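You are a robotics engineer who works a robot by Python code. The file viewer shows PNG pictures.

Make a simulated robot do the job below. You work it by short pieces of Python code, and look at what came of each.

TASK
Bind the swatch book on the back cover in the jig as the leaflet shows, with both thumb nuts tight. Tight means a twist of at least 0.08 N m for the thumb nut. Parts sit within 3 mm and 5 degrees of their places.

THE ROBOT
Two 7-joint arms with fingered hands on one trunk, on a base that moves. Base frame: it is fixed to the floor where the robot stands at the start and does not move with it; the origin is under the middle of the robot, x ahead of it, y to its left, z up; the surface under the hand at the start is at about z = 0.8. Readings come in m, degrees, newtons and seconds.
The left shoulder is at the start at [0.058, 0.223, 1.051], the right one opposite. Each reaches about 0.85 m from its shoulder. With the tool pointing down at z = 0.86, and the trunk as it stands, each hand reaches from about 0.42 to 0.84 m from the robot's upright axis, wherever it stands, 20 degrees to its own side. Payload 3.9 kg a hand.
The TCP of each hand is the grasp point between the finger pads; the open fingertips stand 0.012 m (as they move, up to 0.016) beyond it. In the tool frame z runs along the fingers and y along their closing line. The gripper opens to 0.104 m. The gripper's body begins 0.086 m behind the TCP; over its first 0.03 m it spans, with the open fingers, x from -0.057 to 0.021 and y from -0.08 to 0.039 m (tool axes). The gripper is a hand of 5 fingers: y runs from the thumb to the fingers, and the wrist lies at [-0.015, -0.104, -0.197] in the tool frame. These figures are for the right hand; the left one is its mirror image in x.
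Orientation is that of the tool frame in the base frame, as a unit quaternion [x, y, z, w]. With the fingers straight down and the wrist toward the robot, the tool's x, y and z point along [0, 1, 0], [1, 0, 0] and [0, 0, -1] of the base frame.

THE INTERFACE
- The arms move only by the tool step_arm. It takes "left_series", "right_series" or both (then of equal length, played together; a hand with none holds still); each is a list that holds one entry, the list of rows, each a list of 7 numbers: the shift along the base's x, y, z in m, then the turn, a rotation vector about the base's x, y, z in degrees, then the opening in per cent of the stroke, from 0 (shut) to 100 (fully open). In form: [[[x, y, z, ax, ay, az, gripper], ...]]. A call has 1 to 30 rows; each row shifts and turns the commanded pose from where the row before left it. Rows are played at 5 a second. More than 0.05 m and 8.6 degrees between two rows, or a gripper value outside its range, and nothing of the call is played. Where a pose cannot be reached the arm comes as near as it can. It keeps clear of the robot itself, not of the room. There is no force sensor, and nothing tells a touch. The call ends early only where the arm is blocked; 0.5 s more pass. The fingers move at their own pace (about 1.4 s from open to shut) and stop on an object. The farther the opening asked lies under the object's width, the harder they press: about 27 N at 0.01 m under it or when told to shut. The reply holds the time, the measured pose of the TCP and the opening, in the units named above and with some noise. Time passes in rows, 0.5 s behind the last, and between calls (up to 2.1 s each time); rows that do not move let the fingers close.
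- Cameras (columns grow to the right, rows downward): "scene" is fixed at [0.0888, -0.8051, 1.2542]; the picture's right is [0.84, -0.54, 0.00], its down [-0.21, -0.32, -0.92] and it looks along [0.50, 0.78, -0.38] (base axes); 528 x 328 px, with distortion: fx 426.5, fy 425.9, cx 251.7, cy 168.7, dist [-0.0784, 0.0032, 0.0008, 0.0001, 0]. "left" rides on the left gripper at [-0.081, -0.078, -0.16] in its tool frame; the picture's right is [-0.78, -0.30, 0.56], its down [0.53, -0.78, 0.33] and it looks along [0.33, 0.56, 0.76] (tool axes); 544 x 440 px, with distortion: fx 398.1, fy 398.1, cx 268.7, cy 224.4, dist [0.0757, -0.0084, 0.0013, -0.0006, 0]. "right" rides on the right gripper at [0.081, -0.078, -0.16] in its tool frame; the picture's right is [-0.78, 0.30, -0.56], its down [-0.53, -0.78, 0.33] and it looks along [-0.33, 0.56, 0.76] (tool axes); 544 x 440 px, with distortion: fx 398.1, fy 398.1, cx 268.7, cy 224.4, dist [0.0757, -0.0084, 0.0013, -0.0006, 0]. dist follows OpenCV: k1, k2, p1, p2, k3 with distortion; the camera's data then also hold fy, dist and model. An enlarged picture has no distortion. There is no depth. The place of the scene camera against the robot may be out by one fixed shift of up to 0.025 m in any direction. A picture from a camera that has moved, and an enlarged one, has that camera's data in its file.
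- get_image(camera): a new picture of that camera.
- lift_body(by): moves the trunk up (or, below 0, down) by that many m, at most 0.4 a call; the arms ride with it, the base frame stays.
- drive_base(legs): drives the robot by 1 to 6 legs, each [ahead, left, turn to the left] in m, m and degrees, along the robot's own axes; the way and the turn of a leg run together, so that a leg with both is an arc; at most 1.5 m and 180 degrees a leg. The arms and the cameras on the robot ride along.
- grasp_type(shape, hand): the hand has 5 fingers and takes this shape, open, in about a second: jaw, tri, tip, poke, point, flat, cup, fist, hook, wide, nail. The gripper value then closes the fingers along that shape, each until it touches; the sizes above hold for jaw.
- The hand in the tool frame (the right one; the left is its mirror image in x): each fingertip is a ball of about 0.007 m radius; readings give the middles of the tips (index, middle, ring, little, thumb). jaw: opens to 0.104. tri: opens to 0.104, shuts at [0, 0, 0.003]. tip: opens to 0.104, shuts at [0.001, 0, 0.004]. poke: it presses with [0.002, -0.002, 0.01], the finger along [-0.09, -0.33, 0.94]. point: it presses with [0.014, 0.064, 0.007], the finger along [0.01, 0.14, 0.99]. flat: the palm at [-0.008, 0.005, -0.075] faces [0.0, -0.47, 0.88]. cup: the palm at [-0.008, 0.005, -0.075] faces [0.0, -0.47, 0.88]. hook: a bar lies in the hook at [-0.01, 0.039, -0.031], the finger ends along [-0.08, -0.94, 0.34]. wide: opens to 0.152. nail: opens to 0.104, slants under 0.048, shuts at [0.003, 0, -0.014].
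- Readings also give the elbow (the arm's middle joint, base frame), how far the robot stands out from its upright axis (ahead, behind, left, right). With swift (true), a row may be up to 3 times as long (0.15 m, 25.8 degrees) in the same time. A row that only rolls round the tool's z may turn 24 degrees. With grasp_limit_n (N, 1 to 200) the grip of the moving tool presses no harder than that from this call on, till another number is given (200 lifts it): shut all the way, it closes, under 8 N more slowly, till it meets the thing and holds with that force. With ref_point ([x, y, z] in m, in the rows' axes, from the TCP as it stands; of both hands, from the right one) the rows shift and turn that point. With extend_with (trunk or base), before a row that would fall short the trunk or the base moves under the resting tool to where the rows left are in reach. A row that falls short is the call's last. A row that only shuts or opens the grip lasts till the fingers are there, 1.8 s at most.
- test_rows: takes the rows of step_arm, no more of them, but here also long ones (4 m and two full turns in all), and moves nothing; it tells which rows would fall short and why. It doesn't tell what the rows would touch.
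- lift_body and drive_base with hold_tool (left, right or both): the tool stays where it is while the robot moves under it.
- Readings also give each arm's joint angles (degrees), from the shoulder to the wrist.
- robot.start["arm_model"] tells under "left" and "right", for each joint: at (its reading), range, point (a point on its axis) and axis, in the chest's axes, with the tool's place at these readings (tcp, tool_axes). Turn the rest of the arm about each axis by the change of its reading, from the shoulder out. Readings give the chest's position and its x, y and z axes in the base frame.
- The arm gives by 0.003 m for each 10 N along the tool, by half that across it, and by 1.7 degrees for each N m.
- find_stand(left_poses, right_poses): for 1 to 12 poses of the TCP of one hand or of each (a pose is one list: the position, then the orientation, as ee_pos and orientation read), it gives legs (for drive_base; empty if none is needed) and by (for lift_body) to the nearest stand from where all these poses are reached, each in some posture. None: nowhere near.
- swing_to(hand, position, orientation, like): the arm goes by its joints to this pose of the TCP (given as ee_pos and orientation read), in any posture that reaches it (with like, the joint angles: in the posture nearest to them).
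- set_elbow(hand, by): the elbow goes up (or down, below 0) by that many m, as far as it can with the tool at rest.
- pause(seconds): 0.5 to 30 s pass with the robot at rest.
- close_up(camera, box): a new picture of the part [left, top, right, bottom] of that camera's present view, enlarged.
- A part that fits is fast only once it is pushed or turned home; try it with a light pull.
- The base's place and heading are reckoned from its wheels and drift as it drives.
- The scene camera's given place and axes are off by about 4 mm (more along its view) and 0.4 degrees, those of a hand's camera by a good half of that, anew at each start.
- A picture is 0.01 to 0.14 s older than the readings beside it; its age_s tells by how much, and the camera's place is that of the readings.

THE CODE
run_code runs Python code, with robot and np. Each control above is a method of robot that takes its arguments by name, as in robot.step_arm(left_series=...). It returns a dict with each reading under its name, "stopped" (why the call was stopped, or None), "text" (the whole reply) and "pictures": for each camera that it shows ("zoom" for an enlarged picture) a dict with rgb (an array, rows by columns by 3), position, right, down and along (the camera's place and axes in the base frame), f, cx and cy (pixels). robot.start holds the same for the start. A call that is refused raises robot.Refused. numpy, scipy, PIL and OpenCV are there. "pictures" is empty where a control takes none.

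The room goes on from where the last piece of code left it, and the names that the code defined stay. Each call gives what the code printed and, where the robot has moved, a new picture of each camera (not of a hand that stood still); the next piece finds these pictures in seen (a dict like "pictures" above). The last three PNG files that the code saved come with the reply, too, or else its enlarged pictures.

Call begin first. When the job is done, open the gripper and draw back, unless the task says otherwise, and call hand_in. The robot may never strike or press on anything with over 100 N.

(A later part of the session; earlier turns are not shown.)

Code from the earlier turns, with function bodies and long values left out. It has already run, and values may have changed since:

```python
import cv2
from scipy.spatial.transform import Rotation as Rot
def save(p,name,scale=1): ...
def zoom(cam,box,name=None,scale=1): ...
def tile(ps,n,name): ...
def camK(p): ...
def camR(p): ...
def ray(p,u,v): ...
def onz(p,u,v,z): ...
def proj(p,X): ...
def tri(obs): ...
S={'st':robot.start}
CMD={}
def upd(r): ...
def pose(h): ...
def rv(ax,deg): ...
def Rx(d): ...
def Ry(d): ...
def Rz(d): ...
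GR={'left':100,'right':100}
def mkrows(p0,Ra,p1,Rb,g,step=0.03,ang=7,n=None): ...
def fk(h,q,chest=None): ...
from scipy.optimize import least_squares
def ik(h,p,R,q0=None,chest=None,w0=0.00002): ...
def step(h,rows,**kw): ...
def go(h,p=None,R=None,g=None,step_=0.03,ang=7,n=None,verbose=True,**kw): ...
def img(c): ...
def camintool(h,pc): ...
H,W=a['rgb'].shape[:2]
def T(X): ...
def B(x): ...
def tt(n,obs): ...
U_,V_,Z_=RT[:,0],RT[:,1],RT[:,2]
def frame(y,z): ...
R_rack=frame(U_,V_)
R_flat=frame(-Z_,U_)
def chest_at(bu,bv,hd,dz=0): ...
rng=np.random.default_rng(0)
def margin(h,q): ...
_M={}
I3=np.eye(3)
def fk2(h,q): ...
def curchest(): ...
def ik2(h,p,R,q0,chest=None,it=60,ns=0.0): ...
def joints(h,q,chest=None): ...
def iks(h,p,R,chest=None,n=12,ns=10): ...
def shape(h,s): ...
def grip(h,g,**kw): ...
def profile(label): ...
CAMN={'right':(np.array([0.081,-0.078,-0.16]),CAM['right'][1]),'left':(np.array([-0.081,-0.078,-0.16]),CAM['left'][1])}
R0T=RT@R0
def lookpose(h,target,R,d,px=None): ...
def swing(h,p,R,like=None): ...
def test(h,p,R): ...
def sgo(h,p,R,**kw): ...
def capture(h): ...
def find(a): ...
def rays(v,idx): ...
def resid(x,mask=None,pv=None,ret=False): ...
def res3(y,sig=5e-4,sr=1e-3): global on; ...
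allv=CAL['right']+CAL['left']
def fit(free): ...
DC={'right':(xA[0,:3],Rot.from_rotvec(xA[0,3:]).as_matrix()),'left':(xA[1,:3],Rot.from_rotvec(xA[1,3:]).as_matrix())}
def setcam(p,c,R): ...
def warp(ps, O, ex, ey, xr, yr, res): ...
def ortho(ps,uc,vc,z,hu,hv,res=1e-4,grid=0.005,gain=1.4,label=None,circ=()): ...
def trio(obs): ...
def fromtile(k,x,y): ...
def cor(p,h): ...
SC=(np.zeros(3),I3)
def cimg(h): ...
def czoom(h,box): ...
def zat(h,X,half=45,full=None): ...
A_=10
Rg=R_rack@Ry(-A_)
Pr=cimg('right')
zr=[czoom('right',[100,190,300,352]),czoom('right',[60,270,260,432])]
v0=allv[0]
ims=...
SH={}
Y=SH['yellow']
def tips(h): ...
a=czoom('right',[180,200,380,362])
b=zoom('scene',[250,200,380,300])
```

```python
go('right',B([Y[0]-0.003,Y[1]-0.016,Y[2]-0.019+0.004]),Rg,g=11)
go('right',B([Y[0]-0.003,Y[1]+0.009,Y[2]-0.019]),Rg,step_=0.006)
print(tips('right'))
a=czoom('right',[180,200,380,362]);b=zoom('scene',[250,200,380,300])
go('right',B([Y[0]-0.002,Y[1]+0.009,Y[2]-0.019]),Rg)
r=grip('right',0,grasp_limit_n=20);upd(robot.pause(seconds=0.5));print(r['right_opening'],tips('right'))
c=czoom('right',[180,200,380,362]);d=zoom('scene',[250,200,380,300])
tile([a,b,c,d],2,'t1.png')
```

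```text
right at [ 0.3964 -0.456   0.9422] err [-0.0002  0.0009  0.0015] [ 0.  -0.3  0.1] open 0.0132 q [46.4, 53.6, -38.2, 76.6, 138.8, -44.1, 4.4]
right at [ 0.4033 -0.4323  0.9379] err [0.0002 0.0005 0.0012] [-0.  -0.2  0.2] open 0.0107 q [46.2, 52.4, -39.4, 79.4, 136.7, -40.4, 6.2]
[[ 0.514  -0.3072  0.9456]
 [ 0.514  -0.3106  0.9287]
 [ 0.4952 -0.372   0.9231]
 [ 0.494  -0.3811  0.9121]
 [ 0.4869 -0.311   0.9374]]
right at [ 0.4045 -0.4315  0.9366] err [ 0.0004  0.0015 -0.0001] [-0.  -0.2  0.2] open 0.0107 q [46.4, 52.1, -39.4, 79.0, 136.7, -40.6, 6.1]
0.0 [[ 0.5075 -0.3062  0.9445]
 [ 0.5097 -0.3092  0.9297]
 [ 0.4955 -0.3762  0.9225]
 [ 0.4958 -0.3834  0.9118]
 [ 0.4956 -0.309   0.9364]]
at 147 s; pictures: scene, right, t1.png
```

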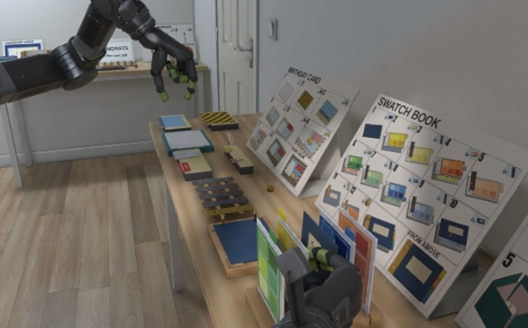

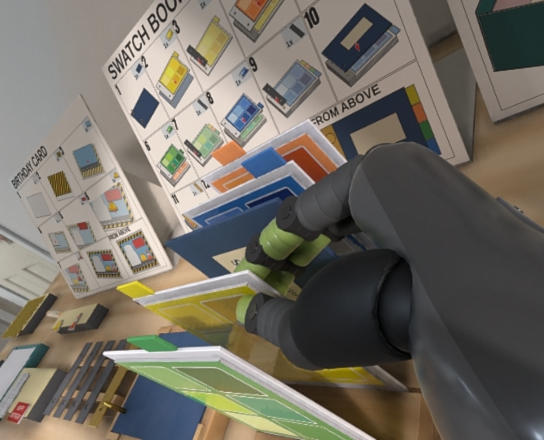

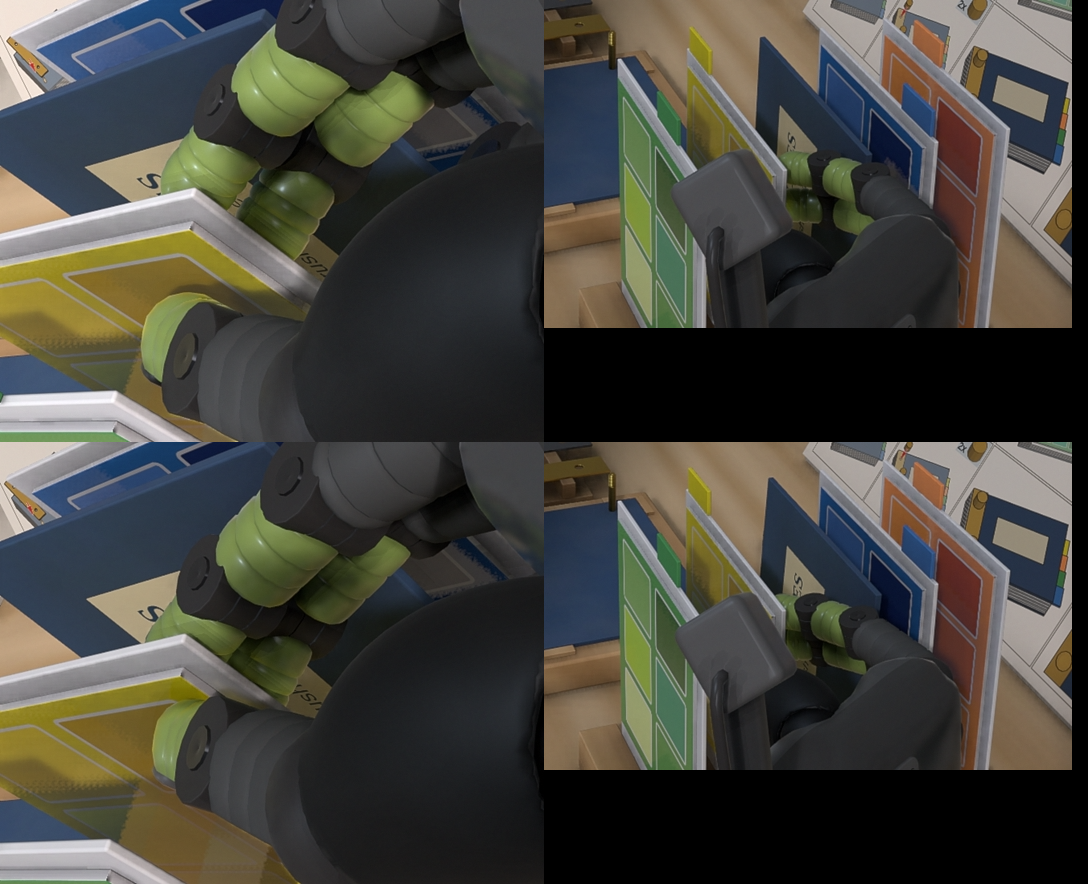

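```python
def rel(h,d,**kw):
    p,R=CMD.get(h) or pose(h);return go(h,p+B(d),R,**kw)
rel('right',[0,0,0.03],step_=0.005)
a=czoom('right',[100,200,400,440]);b=zoom('scene',[220,170,400,328])
tile([a,b],2,'t1.png')
```

```text
right at [ 0.4029 -0.4326  0.9684] err [-0.0012  0.0004  0.0017] [-0.2 -0.   0.3] open 0.0 q [49.2, 54.1, -40.1, 81.6, 135.1, -40.1, 11.2]
at 149 s; pictures: scene, right, t1.png
```

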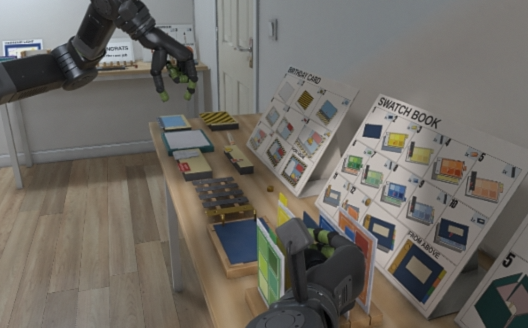

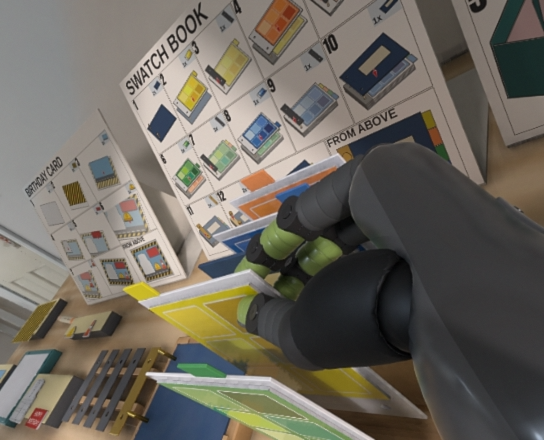

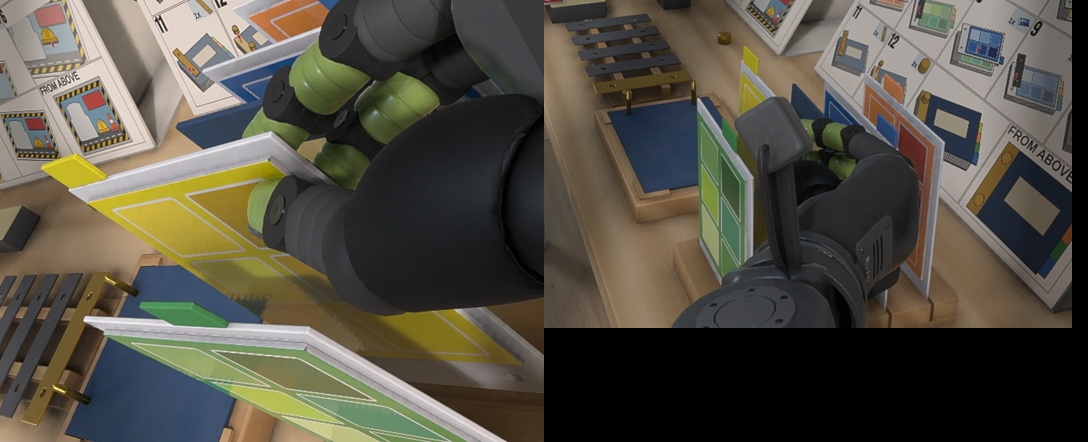

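```python
rel('right',[0,0,0.16],step_=0.012)
def watchpose(h,cam,tgt,px,yaw):
    w=np.array([(px[0]-268.7)/398.1,(px[1]-224.4)/398.1,1]);w/=np.linalg.norm(w)
    R=Rz(yaw)@R0T;a=R@CAMN[h][1]@w;b=B(tgt)-B(cam);b/=np.linalg.norm(b)
    ax=np.cross(a,b);R=rv(ax,np.degrees(np.arccos(a@b)))@R
    return B(cam)-R@CAMN[h][0],R
for yaw in [0,-20,-40,-60]:
  for px in [(460,250),(440,300)]:
    p,R=watchpose('left',[0.502,0.015,1.11],[0.502,0.0055,0.85],px,yaw)
    q,e=ik2('left',p,R,S['st']['left_joint angles'],ns=3);print(yaw,px,T(p).round(3),T(R[:,2]).round(2),q.round(0),round(e,4),'wrist',T(joints('left',q)[5]).round(2))
TILT=11
Rj=rv(U_,-TILT)@R_flat@Ry(-A_)
q,e=ik2('right',B([0.456,-0.111,0.875]),Rj,[74,25,-93,110,13,-74,-109],ns=3);print(q,e,T(joints('right',q)))
```

```text
right at [ 0.403  -0.4336  1.128 ] err [-0.0011 -0.0006  0.0013] [-0.2 -0.   0.3] open 0.0 q [72.0, 59.2, -47.4, 85.5, 128.2, -43.7, 34.9]
0 (460, 250) [0.524 0.09  0.931] [-0.33 -0.03 -0.94] [ 91.  30. -74.  70.  72. -87.  38.] 0.0 wrist [0.49 0.11 1.15]
0 (440, 300) [0.536 0.073 0.926] [-0.25 -0.13 -0.96] [ 88.  30. -69.  72.  69. -82.  40.] 0.0 wrist [0.49 0.12 1.14]
-20 (460, 250) [0.55  0.078 0.931] [-0.31  0.08 -0.95] [ 91.  24. -71.  57.  75. -84.  11.] 0.0 wrist [0.52 0.11 1.15]
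-20 (440, 300) [0.556 0.058 0.927] [-0.27 -0.03 -0.96] [ 88.  24. -67.  58.  76. -79.  13.] 0.0 wrist [0.52 0.12 1.14]
-40 (460, 250) [0.571 0.057 0.932] [-0.25  0.18 -0.95] [ 93.  15. -69.  40.  79. -83. -16.] 0.0 wrist [0.55 0.1  1.15]
-40 (440, 300) [0.57  0.036 0.928] [-0.25  0.06 -0.97] [ 91.  15. -66.  42.  82. -80. -15.] 0.0 wrist [0.55 0.1  1.14]
-60 (460, 250) [0.584 0.031 0.933] [-0.16  0.25 -0.95] [ 98.  -1. -65.   9.  81. -84. -50.] 0.0002 wrist [0.58 0.08 1.15]
-60 (440, 300) [0.575 0.011 0.929] [-0.21  0.14 -0.97] [ 96.  -0. -62.  11.  85. -84. -48.] 0.0001 wrist [0.58 0.08 1.14]
[  75.936    21.348   -92.9181  111.2193   17.2942  -87.5872 -102.29  ] 9.27318852517931e-06 [[-0.0495 -0.2406  1.1085]
 [-0.0498 -0.3101  1.1085]
 [ 0.0363 -0.3462  1.0777]
 [ 0.2436 -0.412   1.0025]
 [ 0.2613 -0.3155  0.9909]
 [ 0.2592 -0.11    0.9813]
 [ 0.3025 -0.1089  0.9474]]
at 152 s; pictures: scene, right
```

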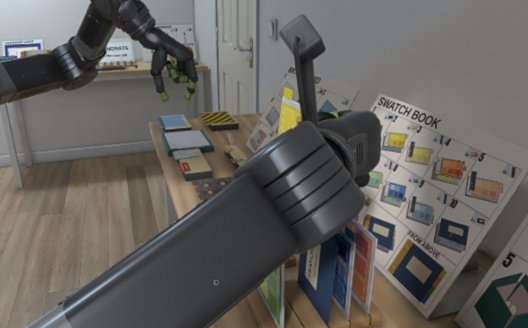

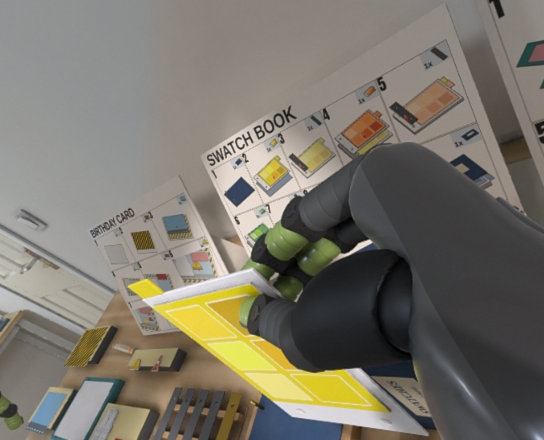

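```python
a=czoom('right',[120,250,330,420]);a2=czoom('right',[270,300,440,438])
upd(robot.pause(seconds=3))
b=czoom('right',[120,250,330,420]);b2=czoom('right',[270,300,440,438])
tile([a,a2,b,b2],2,'t1.png');print(S['st']['right_fingertips'],S['st']['right_opening'])
```

```text
[[0.0073, 0.0067, 0.0029], [-0.0109, 0.0056, 0.0046], [-0.0249, -0.0044, -0.0652], [-0.0369, -0.0057, -0.071], [-0.002, -0.0068, 0.003]] 0.0
at 155 s; pictures: scene, t1.png
```

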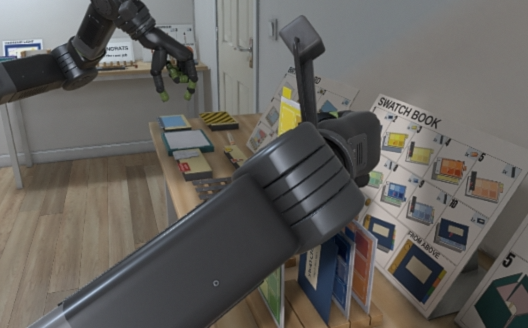

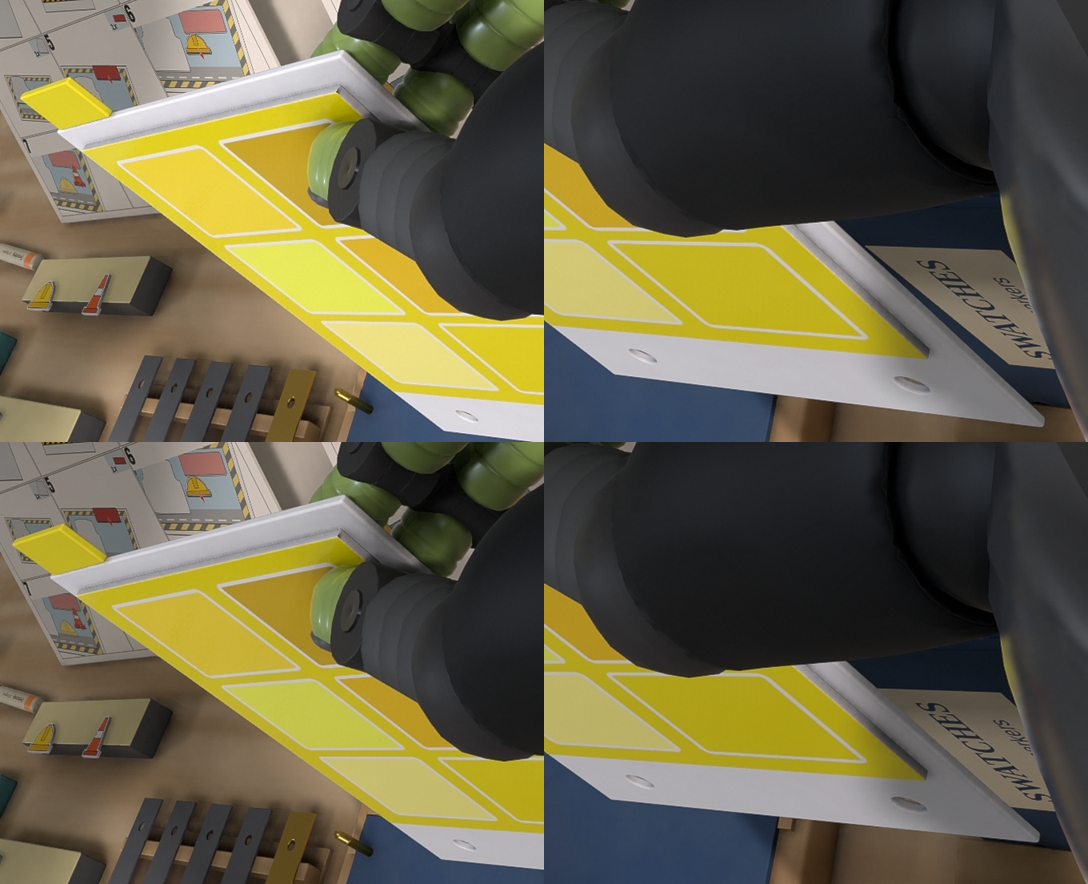

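```python
def pnp(obs,R,t):
    # obs: list of (picture, model point m, (u,v)); returns R,t (base frame)
    def f(x):
        Rr=Rot.from_rotvec(x[:3]).as_matrix()@R
        return np.concatenate([proj(p,Rr@np.array(m)+t+x[3:])[0]-np.array(uv) for p,m,uv in obs])
    s=least_squares(f,np.zeros(6),x_scale=[.01,.01,.01,.001,.001,.001]);return Rot.from_rotvec(s.x[:3]).as_matrix()@R,t+s.x[3:],s.fun.round(1)
Rs_rack=np.array([Z_,V_,-U_]).T
ph,Rh=CMD['right']
ts=B([Y[0]-0.002,Y[1]+0.055,Y[2]-0.138+0.19])
for pa,pb,pts in [(a,a2,[(58,131),(339,57),(613-W,374),(1041-W,427),(643-W,355),(912-W,385)]),(b,b2,[(51,577-H),(340,503-H),(610-W,798-H),(1036-W,842-H),(639-W,781-H),(909-W,803-H)])]:
    obs=[(pa,(.138,.055,0),pts[0]),(pa,(.138,-.055,0),pts[1]),(pb,(-.012,.055,0),pts[2]),(pb,(-.012,-.055,0),pts[3]),(pb,(0,.035,0),pts[4]),(pb,(0,-.035,0),pts[5])]
    R,t,e=pnp(obs,Rs_rack,ts);print(T(t-ts),T(np.degrees(Rot.from_matrix(R@Rs_rack.T).as_rotvec())),e)
ims=[]
for i in range(6):
    r=upd(robot.pause(seconds=0.5));ims.append(czoom('right',[120,250,440,440]));print(r['clock'],r['right_fingertips'])
tile(ims,3,'t1.png')
g=[cv2.cvtColor(i['rgb'],cv2.COLOR_RGB2GRAY) for i in ims]
```

```text
[-0.0128 -0.0048 -0.0026] [-2.0798  6.3922 -0.3889] [-0.1  0.7  0.4 -0.4  1.  -0.6  1.4  0.6 -0.6  0.3 -2.1 -0.4]
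[-0.0089 -0.003  -0.0029] [-1.2201  4.315   0.3024] [-0.4  0.5  0.5 -0.4  0.6 -0.1  1.3 -0.1  0.5 -0.6 -2.4  0.8]
155.5 [[0.0073, 0.0067, 0.0029], [-0.0109, 0.0056, 0.0046], [-0.0249, -0.0044, -0.0652], [-0.0369, -0.0057, -0.071], [-0.002, -0.0068, 0.003]]
156.0 [[0.0073, 0.0067, 0.0029], [-0.0109, 0.0056, 0.0046], [-0.0249, -0.0044, -0.0652], [-0.0369, -0.0057, -0.071], [-0.002, -0.0068, 0.003]]
156.5 [[0.0073, 0.0067, 0.0029], [-0.0109, 0.0056, 0.0046], [-0.0249, -0.0044, -0.0652], [-0.0369, -0.0057, -0.071], [-0.002, -0.0068, 0.003]]
157.0 [[0.0073, 0.0067, 0.0029], [-0.0109, 0.0056, 0.0046], [-0.0249, -0.0044, -0.0652], [-0.0369, -0.0057, -0.071], [-0.002, -0.0068, 0.003]]
157.5 [[0.0073, 0.0067, 0.0029], [-0.012, 0.0055, 0.0037], [-0.0249, -0.0044, -0.0652], [-0.0369, -0.0057, -0.071], [-0.002, -0.0068, 0.003]]
158.0 [[0.0073, 0.0062, 0.0032], [-0.0075, 0.0067, 0.0032], [-0.0249, -0.0044, -0.0652], [-0.0369, -0.0057, -0.071], [-0.002, -0.0068, 0.003]]
at 158 s; pictures: scene, t1.png
```

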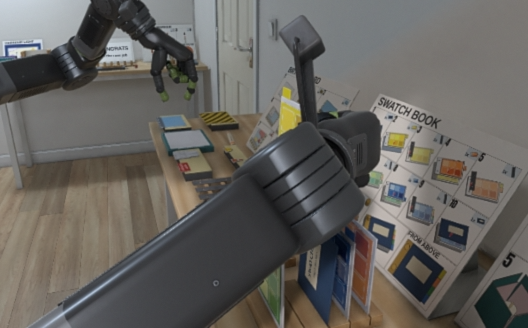

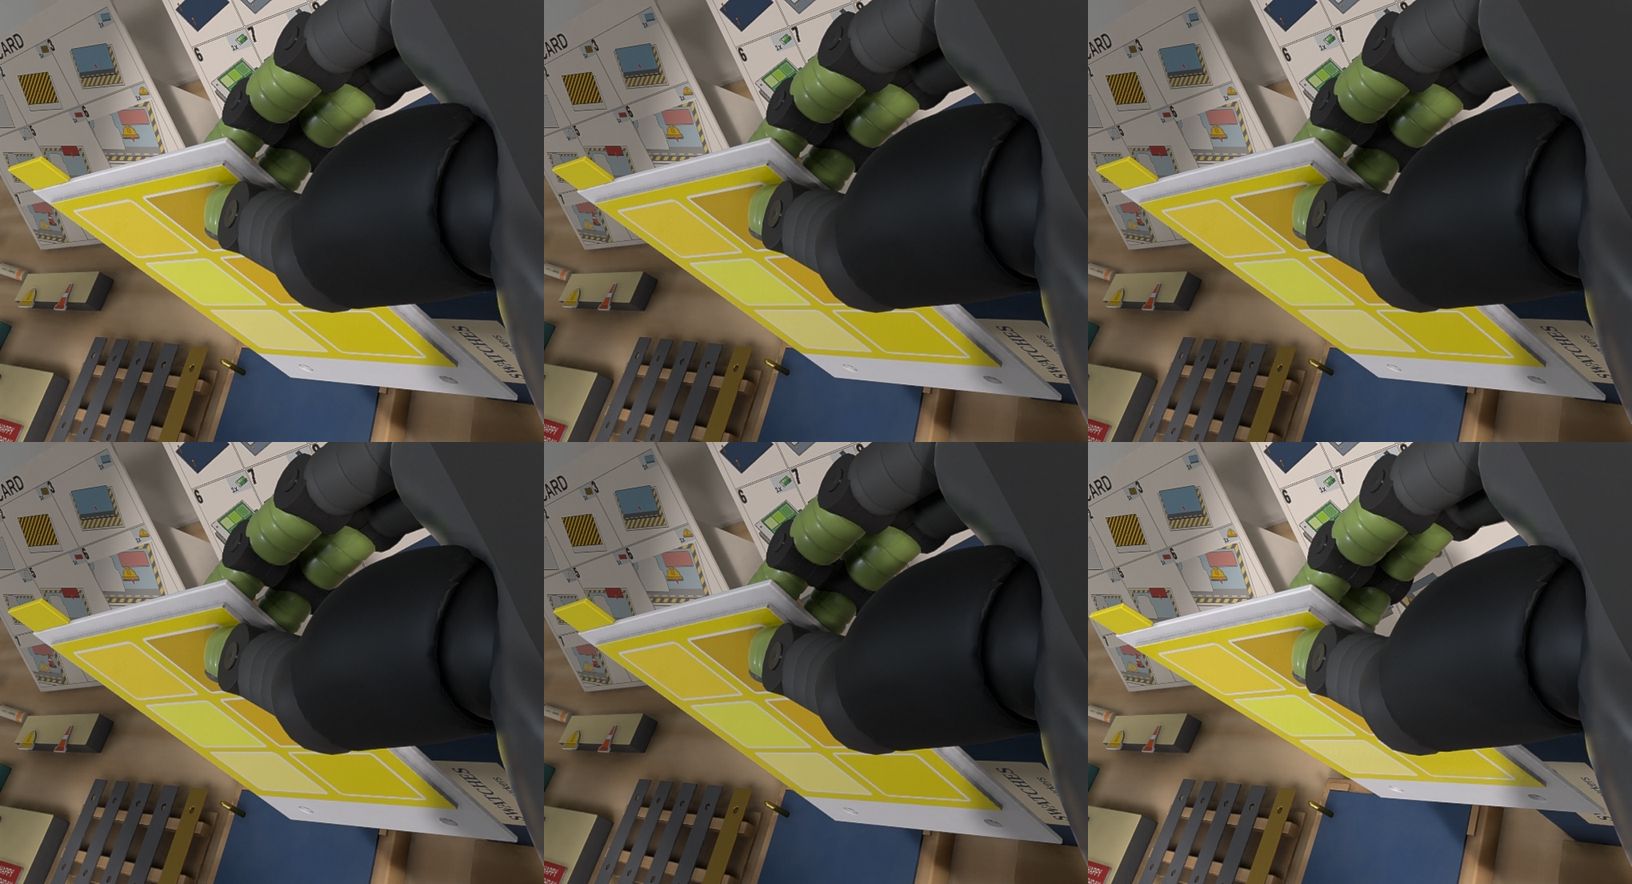

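```python
SC_=np.array([[x,y,0] for x in(-.012,.152) for y in(-.055,.055)])
Rin=Rg.T@Rs_rack; tin=Rg.T@(ts-ph)
def simpath(wps,q):
    for (p0,Ra),(p1,Rb) in zip(wps[:-1],wps[1:]):
        w=Rot.from_matrix(Rb@Ra.T).as_rotvec()
        for s in np.linspace(0,1,5)[1:]:
            p=p0+(p1-p0)*s;R=Rot.from_rotvec(w*s).as_matrix()@Ra
            C=T((SC_@Rin.T+tin)@R.T+p);q,e=ik2('right',p,R,q,ns=1)
            print(C.min(0).round(3),C.max(0).round(3),q.round(0),round(e,4))
wm=Rot.from_matrix(Rj@Rg.T).as_rotvec();Rm=Rot.from_rotvec(wm*0.5).as_matrix()@Rg
wps=[CMD['right'],(B([0.45,-0.19,1.11]),Rm),(B([0.456,-0.111,1.02]),Rj),(B([0.456,-0.111,0.92]),Rj)]
simpath(wps,np.array(S['st']['right_joint angles']))
p0,Ra=wps[0];rows=[]
for (p0,Ra),(p1,Rb) in zip(wps[:-1],wps[1:]): rows+=mkrows(p0,Ra,p1,Rb,0)
print(len(rows),robot.test_rows(right_series=[rows])['text'])
```

```text
[ 0.472 -0.296  0.993] [ 0.51  -0.165  1.167] [ 73.  65. -56. 101. 114. -25.  64.] 0.0
[ 0.445 -0.27   0.995] [ 0.518 -0.12   1.171] [ 79.  67. -66. 113.  63. -20. 129.] 0.0
[ 0.423 -0.243  1.001] [ 0.524 -0.079  1.17 ] [ 60.  57. -44. 123.  40. -43. 156.] 0.0
[ 0.406 -0.216  1.011] [ 0.528 -0.042  1.164] [ 50.  35. -29. 130.  27. -72. 160.] 0.0
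[ 0.409 -0.199  1.005] [ 0.542 -0.02   1.135] [ 43.  12. -23. 131.  11. -89. 157.] 0.0
[ 0.417 -0.182  1.001] [ 0.552 -0.003  1.102] [ 38.  -7. -21. 128.  -8. -96. 156.] 0.0
[ 0.43  -0.163  0.999] [0.557 0.009 1.066] [ 35. -20. -22. 123. -23. -98. 161.] 0.0
[ 0.447 -0.143  0.995] [0.557 0.018 1.026] [  36.  -23.  -24.  116.  -30. -102.  172.] 0.0177
[ 0.447 -0.143  0.97 ] [0.557 0.018 1.001] [ 32. -23. -24. 116. -31. -98. 172.] 0.0166
[ 0.447 -0.143  0.945] [0.557 0.018 0.976] [ 27. -23. -24. 116. -31. -93. 172.] 0.0158
[ 0.447 -0.143  0.92 ] [0.557 0.018 0.951] [ 23. -23. -24. 115. -32. -88. 172.] 0.0155
[ 0.447 -0.143  0.895] [0.557 0.018 0.926] [ 19. -23. -23. 114. -32. -83. 172.] 0.0155
22 right hand would fall short: row 17, 18, 19, 20, 21, 22 (row 17: the arm would meet the robot's body; short by 0.008 m and 4.0 degrees; another posture of the arm reaches the last pose; with extend_with the robot looks for a place from which the rows are in reach)
right fingertips at the last pose, as now bent (base frame): [[0.413, -0.233, 0.915], [0.416, -0.218, 0.912], [0.349, -0.194, 0.921], [0.344, -0.181, 0.921], [0.415, -0.222, 0.926]]
at 158 s; pictures: scene
```

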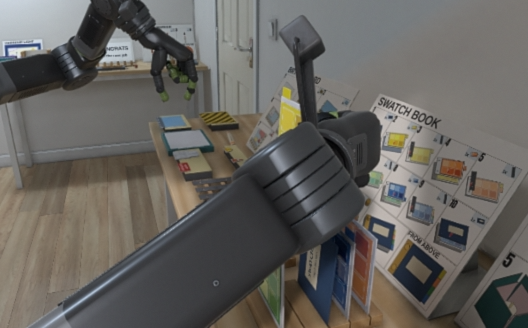

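```python
def family(h,p,R,seeds,chest=None):
    out=[]
    for q in seeds:
        q,e=ik2(h,p,R,q,chest)
        if e<0.001 and not any(np.abs(q-o).max()<6 for o in out): out.append(q)
    return out
rg=_M['right']['rg']
seeds=[rg[:,0]+(rg[:,1]-rg[:,0])*rng.uniform(.05,.95,7) for _ in range(150)]
for q in sorted(family('right',B([0.456,-0.111,0.87]),Rj,seeds),key=lambda q:(q[5]>0,q[0])):
    print(q.round(0),round(margin('right',q)),T(joints('right',q)[3]).round(2))
```

```text
[  19.  -12.  -30.  111.  -26.  -81. -172.] 0 [ 0.04 -0.23  0.8 ]
[  23.   -6.  -35.  111.  -22.  -84. -165.] 7 [ 0.07 -0.27  0.8 ]
[  27.   -1.  -40.  111.  -18.  -86. -158.] 14 [ 0.09 -0.3   0.81]
[  32.    4.  -45.  111.  -14.  -88. -151.] 21 [ 0.11 -0.32  0.82]
[  37.    9.  -51.  111.   -9.  -90. -144.] 25 [ 0.13 -0.35  0.84]
[  45.   14.  -60.  111.   -3.  -91. -134.] 24 [ 0.16 -0.37  0.87]
[  61.   20.  -77.  111.    8.  -90. -117.] 25 [ 0.21 -0.41  0.93]
[  68.   21.  -85.  111.   12.  -89. -109.] 26 [ 0.23 -0.41  0.97]
[  83.   20. -101.  111.   21.  -85.  -95.] 30 [ 0.25 -0.41  1.03]
[  90.   19. -109.  111.   25.  -82.  -88.] 33 [ 0.26 -0.4   1.07]
[  96.   16. -116.  111.   28.  -79.  -81.] 31 [ 0.27 -0.38  1.1 ]
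[ 104.   12. -124.  111.   32.  -74.  -73.] 23 [ 0.27 -0.36  1.14]
[ 113.    4. -135.  111.   36.  -67.  -62.] 12 [ 0.27 -0.32  1.2 ]
[ 123.   -8. -147.  111.   39.  -57.  -46.] 0 [ 0.24 -0.25  1.24]
[ 14. -23. -22. 111. 149.  74.  -4.] 0 [ 0.01 -0.18  0.82]
[ 30.   2. -43. 111. 164.  88.  25.] 0 [ 0.1  -0.31  0.82]
[  74.   21.  -92.  111. -164.   88.   77.] 0 [ 0.24 -0.41  0.99]
[  85.   20. -103.  111. -158.   84.   87.] 6 [ 0.26 -0.41  1.04]
[  98.   15. -118.  111. -151.   78.  100.] 13 [ 0.27 -0.38  1.11]
[ 114.    4. -135.  111. -144.   67.  119.] 12 [ 0.27 -0.32  1.2 ]
at 158 s; pictures: none, as the robot has not moved
```

```python
def simswing(h,q0,q1,n=10):
    cp,cR=curchest()
    for s in np.linspace(0,1,n+1):
        q=q0+(q1-q0)*s;a,b,pts,_=fk2(h,q);p=cR@a+cp;R=cR@b
        C=T((SC_@Rin.T+tin)@R.T+p);print(round(s,1),'tcp',T(p).round(2),'sheet',C.min(0).round(2),C.max(0).round(2),'cam',T(p+R@CAMN[h][0]).round(2),'n',T(R@Rin[:,2]).round(1))
q0=np.array(S['st']['right_joint angles'])
p1=B([0.45,-0.13,1.08]);q1,e=ik2('right',p1,Rj,[85,20,-100,111,21,-85,-95],ns=2);print(q0,q1,e)
simswing('right',q0,q1)
```

```text
[ 71.9  59.2 -47.3  85.5 128.3 -43.6  34.8] [ 110.023    25.1053  -89.9224  117.5921   52.5388  -90.1145 -102.9134] 5.48713201806826e-06
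0.0 tcp [ 0.5  -0.31  1.13] sheet [ 0.5  -0.32  1.  ] [ 0.5  -0.21  1.16] cam [ 0.42 -0.46  1.24] n [-1. -0. -0.]
0.1 tcp [ 0.48 -0.26  1.1 ] sheet [ 0.46 -0.31  0.94] [ 0.51 -0.16  1.13] cam [ 0.4  -0.38  1.23] n [-1.  -0.2 -0.2]
0.2 tcp [ 0.46 -0.23  1.06] sheet [ 0.42 -0.29  0.91] [ 0.53 -0.14  1.09] cam [ 0.37 -0.32  1.21] n [-0.8 -0.5 -0.3]
0.3 tcp [ 0.45 -0.2   1.03] sheet [ 0.41 -0.27  0.89] [ 0.55 -0.14  1.06] cam [ 0.34 -0.28  1.18] n [-0.6 -0.7 -0.3]
0.4 tcp [ 0.44 -0.19  1.01] sheet [ 0.41 -0.24  0.9 ] [ 0.56 -0.16  1.02] cam [ 0.31 -0.26  1.15] n [-0.4 -0.9 -0.2]
0.5 tcp [ 0.44 -0.19  1.  ] sheet [ 0.4 -0.2  0.9] [ 0.59 -0.18  1.04] cam [ 0.3  -0.25  1.12] n [-0.1 -1.   0. ]
0.6 tcp [ 0.44 -0.18  1.  ] sheet [ 0.41 -0.21  0.9 ] [ 0.6  -0.15  1.06] cam [ 0.29 -0.25  1.11] n [ 0.1 -0.9  0.3]
0.7 tcp [ 0.45 -0.17  1.01] sheet [ 0.42 -0.22  0.93] [ 0.61 -0.1   1.08] cam [ 0.3  -0.25  1.11] n [ 0.3 -0.8  0.6]
0.8 tcp [ 0.45 -0.16  1.03] sheet [ 0.43 -0.22  0.97] [ 0.6  -0.05  1.08] cam [ 0.31 -0.25  1.12] n [ 0.3 -0.5  0.8]
0.9 tcp [ 0.45 -0.15  1.05] sheet [ 0.44 -0.2   1.03] [ 0.58 -0.02  1.07] cam [ 0.31 -0.24  1.15] n [ 0.2 -0.1  1. ]
1.0 tcp [ 0.45 -0.13  1.08] sheet [ 0.44 -0.16  1.06] [ 0.55 -0.    1.09] cam [ 0.31 -0.22  1.18] n [0.  0.2 1. ]
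at 158 s; pictures: none, as the robot has not moved
```

```python
cp,cR=curchest()
Rseq=[cR@fk2('right',q0+(q1-q0)*s)[1] for s in np.linspace(0,1,9)]
Rseq[0]=Rg;Rseq[-1]=Rj
Pseq=[CMD['right'][0]]+[B(x) for x in [[0.48,-0.27,1.135],[0.45,-0.22,1.125],[0.44,-0.18,1.10],[0.44,-0.15,1.08],[0.44,-0.13,1.06],[0.445,-0.12,1.05],[0.45,-0.115,1.04],[0.456,-0.111,1.02]]]
wps=list(zip(Pseq,Rseq))+[(B([0.456,-0.111,0.92]),Rj)]
def simpath(wps,q,k=3):
    for (p0,Ra),(p1,Rb) in zip(wps[:-1],wps[1:]):
        w=Rot.from_matrix(Rb@Ra.T).as_rotvec()
        for s in np.linspace(0,1,k)[1:]:
            p=p0+(p1-p0)*s;R=Rot.from_rotvec(w*s).as_matrix()@Ra
            C=T((SC_@Rin.T+tin)@R.T+p);q,e=ik2('right',p,R,q,ns=1)
            print(C.min(0).round(3),C.max(0).round(3),q.round(0),round(e,4))
simpath(wps,q0)
def pathrows(wps,g,**kw):
    rows=[]
    for (p0,Ra),(p1,Rb) in zip(wps[:-1],wps[1:]): rows+=mkrows(p0,Ra,p1,Rb,g,**kw)
    return rows
rows=pathrows(wps,0,step=0.1,ang=25)
print(len(rows),robot.test_rows(right_series=[rows])['text'])
```

```text
[ 0.476 -0.325  0.983] [ 0.512 -0.187  1.165] [ 74.  55. -44.  84. 121. -52.  28.] 0.0
[ 0.453 -0.323  0.978] [ 0.523 -0.168  1.168] [ 78.  51. -43.  84. 114. -60.  21.] 0.0
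[ 0.429 -0.31   0.972] [ 0.532 -0.151  1.16 ] [ 81.  48. -44.  86. 109. -65.  14.] 0.0
[ 0.41  -0.29   0.974] [ 0.538 -0.14   1.151] [ 84.  45. -45.  89. 105. -69.   7.] 0.0
[ 0.404 -0.265  0.975] [ 0.551 -0.137  1.133] [ 87.  41. -48.  90. 101. -72.  -3.] 0.0
[ 0.405 -0.233  0.981] [ 0.559 -0.138  1.114] [ 90.  38. -52.  92.  97. -75. -11.] 0.0
[ 0.408 -0.199  0.989] [ 0.573 -0.144  1.103] [ 93.  35. -56.  93.  94. -77. -21.] 0.0
[ 0.406 -0.163  0.974] [ 0.588 -0.147  1.115] [ 96.  32. -60.  95.  90. -78. -30.] 0.0
[ 0.406 -0.159  0.966] [ 0.598 -0.123  1.122] [ 99.  30. -65.  97.  87. -79. -39.] 0.0
[ 0.408 -0.165  0.962] [ 0.602 -0.084  1.122] [101.  28. -71. 100.  83. -79. -47.] 0.0
[ 0.413 -0.171  0.969] [ 0.602 -0.052  1.119] [104.  27. -76. 102.  79. -80. -56.] 0.0
[ 0.419 -0.173  0.979] [ 0.597 -0.024  1.109] [107.  25. -81. 105.  75. -80. -64.] 0.0
[ 0.426 -0.172  0.993] [ 0.589 -0.003  1.09 ] [109.  24. -86. 108.  70. -80. -72.] 0.0
[ 0.433 -0.166  1.008] [0.578 0.011 1.066] [111.  23. -92. 111.  64. -81. -79.] 0.0
[ 0.44  -0.157  1.018] [0.568 0.018 1.032] [112.  21. -98. 114.  56. -82. -86.] 0.0
[ 0.447 -0.143  0.995] [0.557 0.018 1.026] [ 112.   20. -103.  116.   48.  -83.  -93.] 0.0
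[ 0.447 -0.143  0.945] [0.557 0.018 0.976] [ 106.   19. -106.  116.   41.  -82.  -90.] 0.0
[ 0.447 -0.143  0.895] [0.557 0.018 0.926] [  98.   19. -109.  114.   33.  -82.  -88.] 0.0
17 every row is in reach
right fingertips at the last pose, as now bent (base frame): [[0.414, -0.233, 0.916], [0.416, -0.218, 0.913], [0.349, -0.193, 0.922], [0.345, -0.181, 0.922], [0.415, -0.222, 0.927]]
at 158 s; pictures: scene
```

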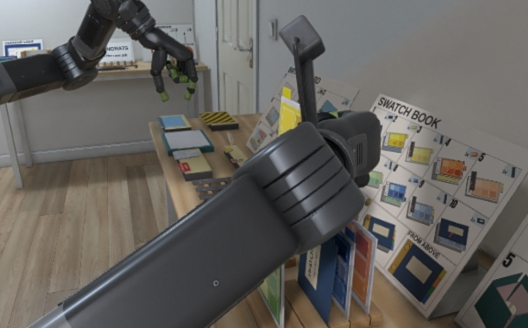

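```python
Pseq=[CMD['right'][0]]+[B(x) for x in [[0.48,-0.27,1.165],[0.45,-0.22,1.155],[0.44,-0.17,1.13],[0.44,-0.14,1.10],[0.44,-0.125,1.07],[0.445,-0.12,1.05],[0.45,-0.115,1.04],[0.456,-0.111,1.02]]]
wps=[CMD['right'],(CMD['right'][0]+[0,0,0.02],Rg)]+list(zip(Pseq,Rseq))[1:]+[(B([0.456,-0.111,0.935]),Rj)]
def runpath(h,wps,**kw):
    t=robot.test_rows(**{h+'_series':[pathrows(wps,GR[h],step=0.1,ang=25)]})['text']
    if not t.startswith('every'): print(t);return
    r=step(h,pathrows(wps,GR[h],**kw))
    if r['stopped']: CMD.pop(h,None)
    else: CMD[h]=wps[-1]
    a,b=pose(h);print(T(a),(a-wps[-1][0]).round(4),S['st'][h+'_joint angles']);return r
runpath('right',wps,step=0.015,ang=5)
print(S['st']['right_fingertips'])
```

```text
[ 0.4578 -0.1112  0.9352] [ 0.0017 -0.0007  0.0002] [101.3, 18.9, -108.7, 114.6, 35.5, -81.8, -87.9]
[[0.008, 0.0065, 0.0039], [-0.0146, 0.0055, 0.003], [-0.0249, -0.0044, -0.0652], [-0.0369, -0.0057, -0.071], [-0.0011, -0.0066, 0.0021]]
at 173 s; pictures: scene, right
```

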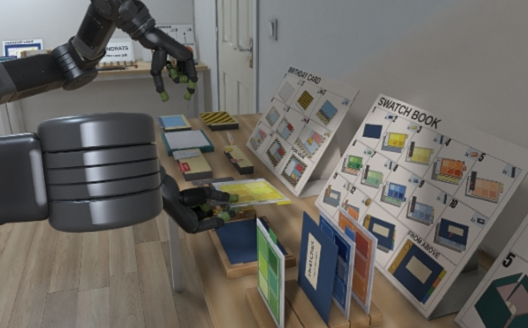

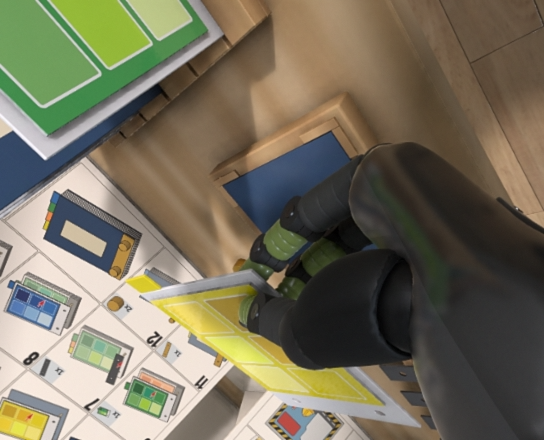

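```python
pW,RW=watchpose('left',[0.502,0.015,1.12],[0.502,0.0055,0.85],(455,270),0)
sgo('left',pW+B([0,0.03,0.06]),RW);sgo('left',pW,RW)
Lf=cimg('left');Lz=czoom('left',[330,30,544,330])
save(Lz,'t1.png')
```

```text
left at [ 0.5422 -0.0273  0.9977] err [ 0.0013 -0.001  -0.0016] [ 0.  0. -0.] open 0.031 q [93.0, 30.0, -62.7, 67.3, 68.9, -94.4, 32.9]
left at [ 0.5332 -0.0584  0.9384] err [ 0.0001 -0.0032 -0.0009] [0.2 0.  0. ] open 0.031 q [86.9, 28.3, -64.0, 70.5, 65.4, -89.7, 37.2]
at 176 s; pictures: scene, left, t1.png
```

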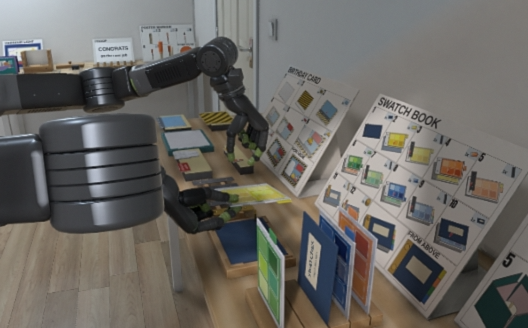

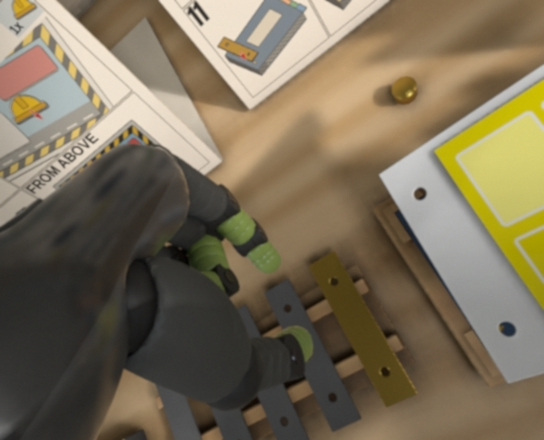

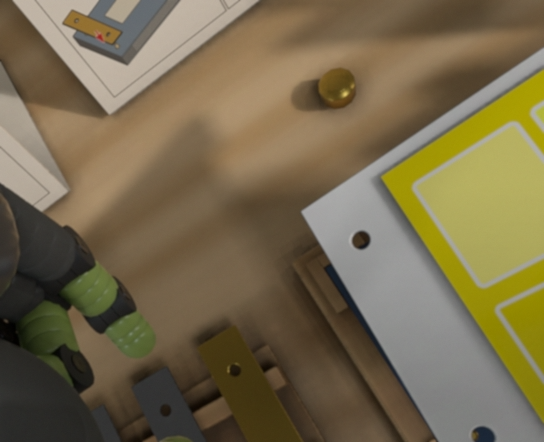

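```python
def darkholes(p):
    g=cv2.cvtColor(p['rgb'],cv2.COLOR_RGB2GRAY).astype(np.float32)
    bg=cv2.medianBlur(g.astype(np.uint8),61).astype(np.float32)
    sat=cv2.medianBlur((p['rgb'].max(2)-p['rgb'].min(2)),61)
    m=((g<0.72*bg)&(sat<22)&(bg>95)).astype(np.uint8)
    cs,_=cv2.findContours(m,cv2.RETR_EXTERNAL,cv2.CHAIN_APPROX_NONE);out=[]
    for c in cs:
        c=cv2.convexHull(c);A=cv2.contourArea(c)
        if A<120 or len(c)<6: continue
        (x,y),(a,b),_=cv2.fitEllipse(c)
        if min(a,b)/max(a,b)>0.7 and max(a,b)<50: out.append((x,y,(a+b)/2))
    return sorted(out,key=lambda o:o[1])
def watch(n,dt=0.5):
    for i in range(n):
        r=upd(robot.pause(seconds=dt));p=czoom('left',[350,170,544,350]);hs=darkholes(p)
        if len(hs)==2:
            w=[ray(p,*h_[:2])[1] for h_ in hs];z=0.9
            for k in range(3):
                X=[onz(p,*h_[:2],z) for h_ in hs];z=p['position'][2]-(p['position'][2]-z)*0.07/np.linalg.norm(X[0]-X[1])
            print(r['clock'],(T(X[0])*1e3).round(1),(T(X[1])*1e3).round(1),[r['right_fingertips'][k] for k in(0,1,4)])
        else: print(hs)
    return p
p=watch(10)
grip('right',0,grasp_limit_n=10);print('10 N')
p=watch(12)
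```

```text
177.0 [542.5   2.4 908. ] [472.6   5.5 908. ] [[0.0086, 0.0067, 0.0042], [-0.0089, 0.0062, 0.005], [0.0003, -0.0062, 0.0032]]
177.5 [542.5   2.4 907.9] [472.5   5.5 907.9] [[0.0086, 0.0067, 0.0042], [-0.0089, 0.0062, 0.005], [0.0003, -0.0062, 0.0032]]
178.0 [542.4   2.4 907.9] [472.5   5.5 907.9] [[0.0086, 0.0067, 0.0042], [-0.0089, 0.0062, 0.005], [0.0003, -0.0062, 0.0032]]
178.5 [542.5   2.4 907.8] [472.5   5.5 907.8] [[0.0086, 0.0067, 0.0042], [-0.0089, 0.0062, 0.005], [0.0003, -0.0062, 0.0032]]
179.0 [542.5   2.4 907.9] [472.5   5.5 907.9] [[0.0086, 0.0067, 0.0042], [-0.0089, 0.0062, 0.005], [0.0003, -0.0062, 0.0032]]
179.5 [542.5   2.4 907.8] [472.5   5.5 907.8] [[0.0086, 0.0067, 0.0042], [-0.0089, 0.0062, 0.005], [0.0003, -0.0062, 0.0032]]
180.0 [542.5   2.6 908.3] [472.6   5.7 908.3] [[0.0076, 0.0053, 0.0033], [-0.0077, 0.0073, 0.0042], [0.0003, -0.0062, 0.0032]]
180.5 [542.5   2.6 908.3] [472.6   5.7 908.3] [[0.0076, 0.0053, 0.0033], [-0.0077, 0.0073, 0.0042], [0.0003, -0.0062, 0.0032]]
181.1 [542.5   2.6 908.4] [472.6   5.7 908.4] [[0.0076, 0.0053, 0.0033], [-0.0077, 0.0073, 0.0042], [0.0003, -0.0062, 0.0032]]
181.6 [542.8   1.9 906.9] [472.8   5.2 906.9] [[0.0096, 0.0053, 0.0041], [-0.0077, 0.0073, 0.0042], [0.0003, -0.0062, 0.0032]]
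10 N
182.7 [542.6   2.4 906.3] [472.7   5.7 906.3] [[0.0082, 0.0056, 0.0039], [-0.0081, 0.0075, 0.0039], [0.001, -0.0074, 0.005]]
183.2 [541.9   2.9 905.9] [472.    5.7 905.9] [[0.0082, 0.0056, 0.0039], [-0.0081, 0.0075, 0.0039], [0.001, -0.0074, 0.005]]
183.7 [541.9   2.9 905.8] [472.    5.7 905.8] [[0.0082, 0.0056, 0.0039], [-0.0081, 0.0075, 0.0039], [0.001, -0.0074, 0.005]]
184.2 [541.9   2.9 905.8] [472.    5.7 905.8] [[0.0082, 0.0056, 0.0039], [-0.0081, 0.0075, 0.0039], [0.001, -0.0074, 0.005]]
184.8 [541.9   2.9 905.8] [472.    5.7 905.8] [[0.0082, 0.0056, 0.0039], [-0.0081, 0.0075, 0.0039], [0.001, -0.0074, 0.005]]
185.3 [542.1   2.9 907. ] [472.2   5.9 907. ] [[0.0082, 0.0078, 0.0034], [-0.0081, 0.0075, 0.0039], [0.001, -0.0074, 0.005]]
185.8 [542.1   2.9 907.1] [472.2   5.9 907.1] [[0.0082, 0.0078, 0.0034], [-0.0081, 0.0075, 0.0039], [0.001, -0.0074, 0.005]]
186.3 [542.1   2.9 907. ] [472.2   5.9 907. ] [[0.0082, 0.0078, 0.0034], [-0.0081, 0.0075, 0.0039], [0.001, -0.0074, 0.005]]
186.8 [542.1   2.9 907. ] [472.2   5.9 907. ] [[0.0082, 0.0078, 0.0034], [-0.0081, 0.0075, 0.0039], [0.001, -0.0074, 0.005]]
187.3 [542.1   2.8 907. ] [472.2   5.9 907. ] [[0.0082, 0.0078, 0.0034], [-0.0081, 0.0075, 0.0039], [0.001, -0.0074, 0.005]]
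187.8 [542.1   2.8 907. ] [472.2   5.9 907. ] [[0.0082, 0.0078, 0.0034], [-0.0081, 0.0075, 0.0039], [0.001, -0.0074, 0.005]]
188.3 [542.1   2.9 907. ] [472.2   5.9 907. ] [[0.0082, 0.0078, 0.0034], [-0.0081, 0.0075, 0.0039], [0.001, -0.0074, 0.005]]
at 188 s; pictures: scene, 372_zoom.png, 374_zoom.png, 376_zoom.png
```

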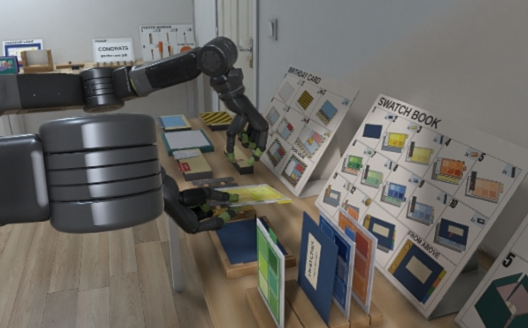

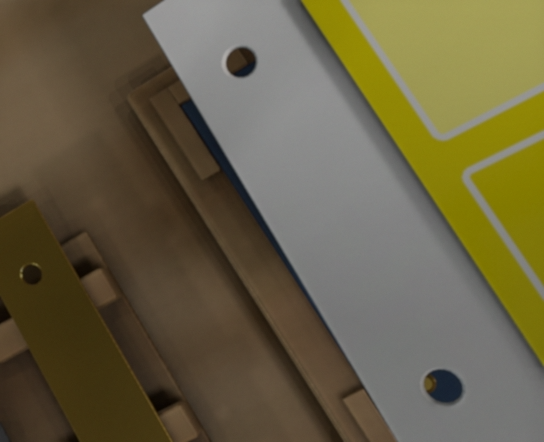

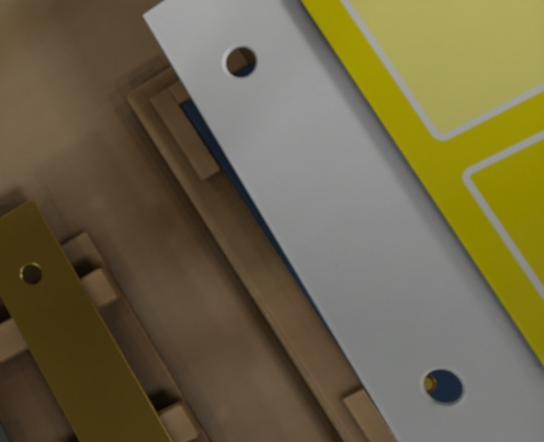

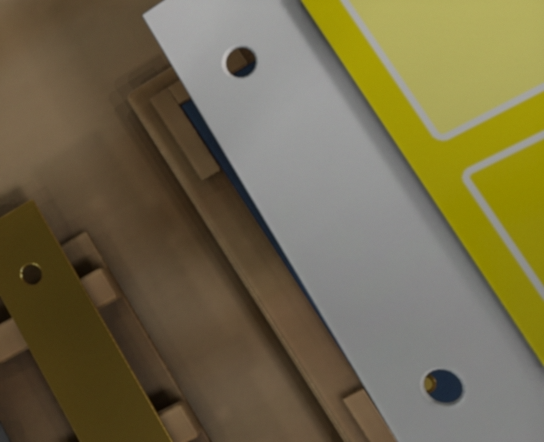

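```python
a=czoom('right',[120,250,330,420]);a2=czoom('right',[270,300,440,438]);l=czoom('left',[350,170,544,350]);l2=czoom('left',[340,60,544,400])
tile([a,a2,l,l2],2,'t1.png')
```

```text
at 188 s; pictures: t1.png
```

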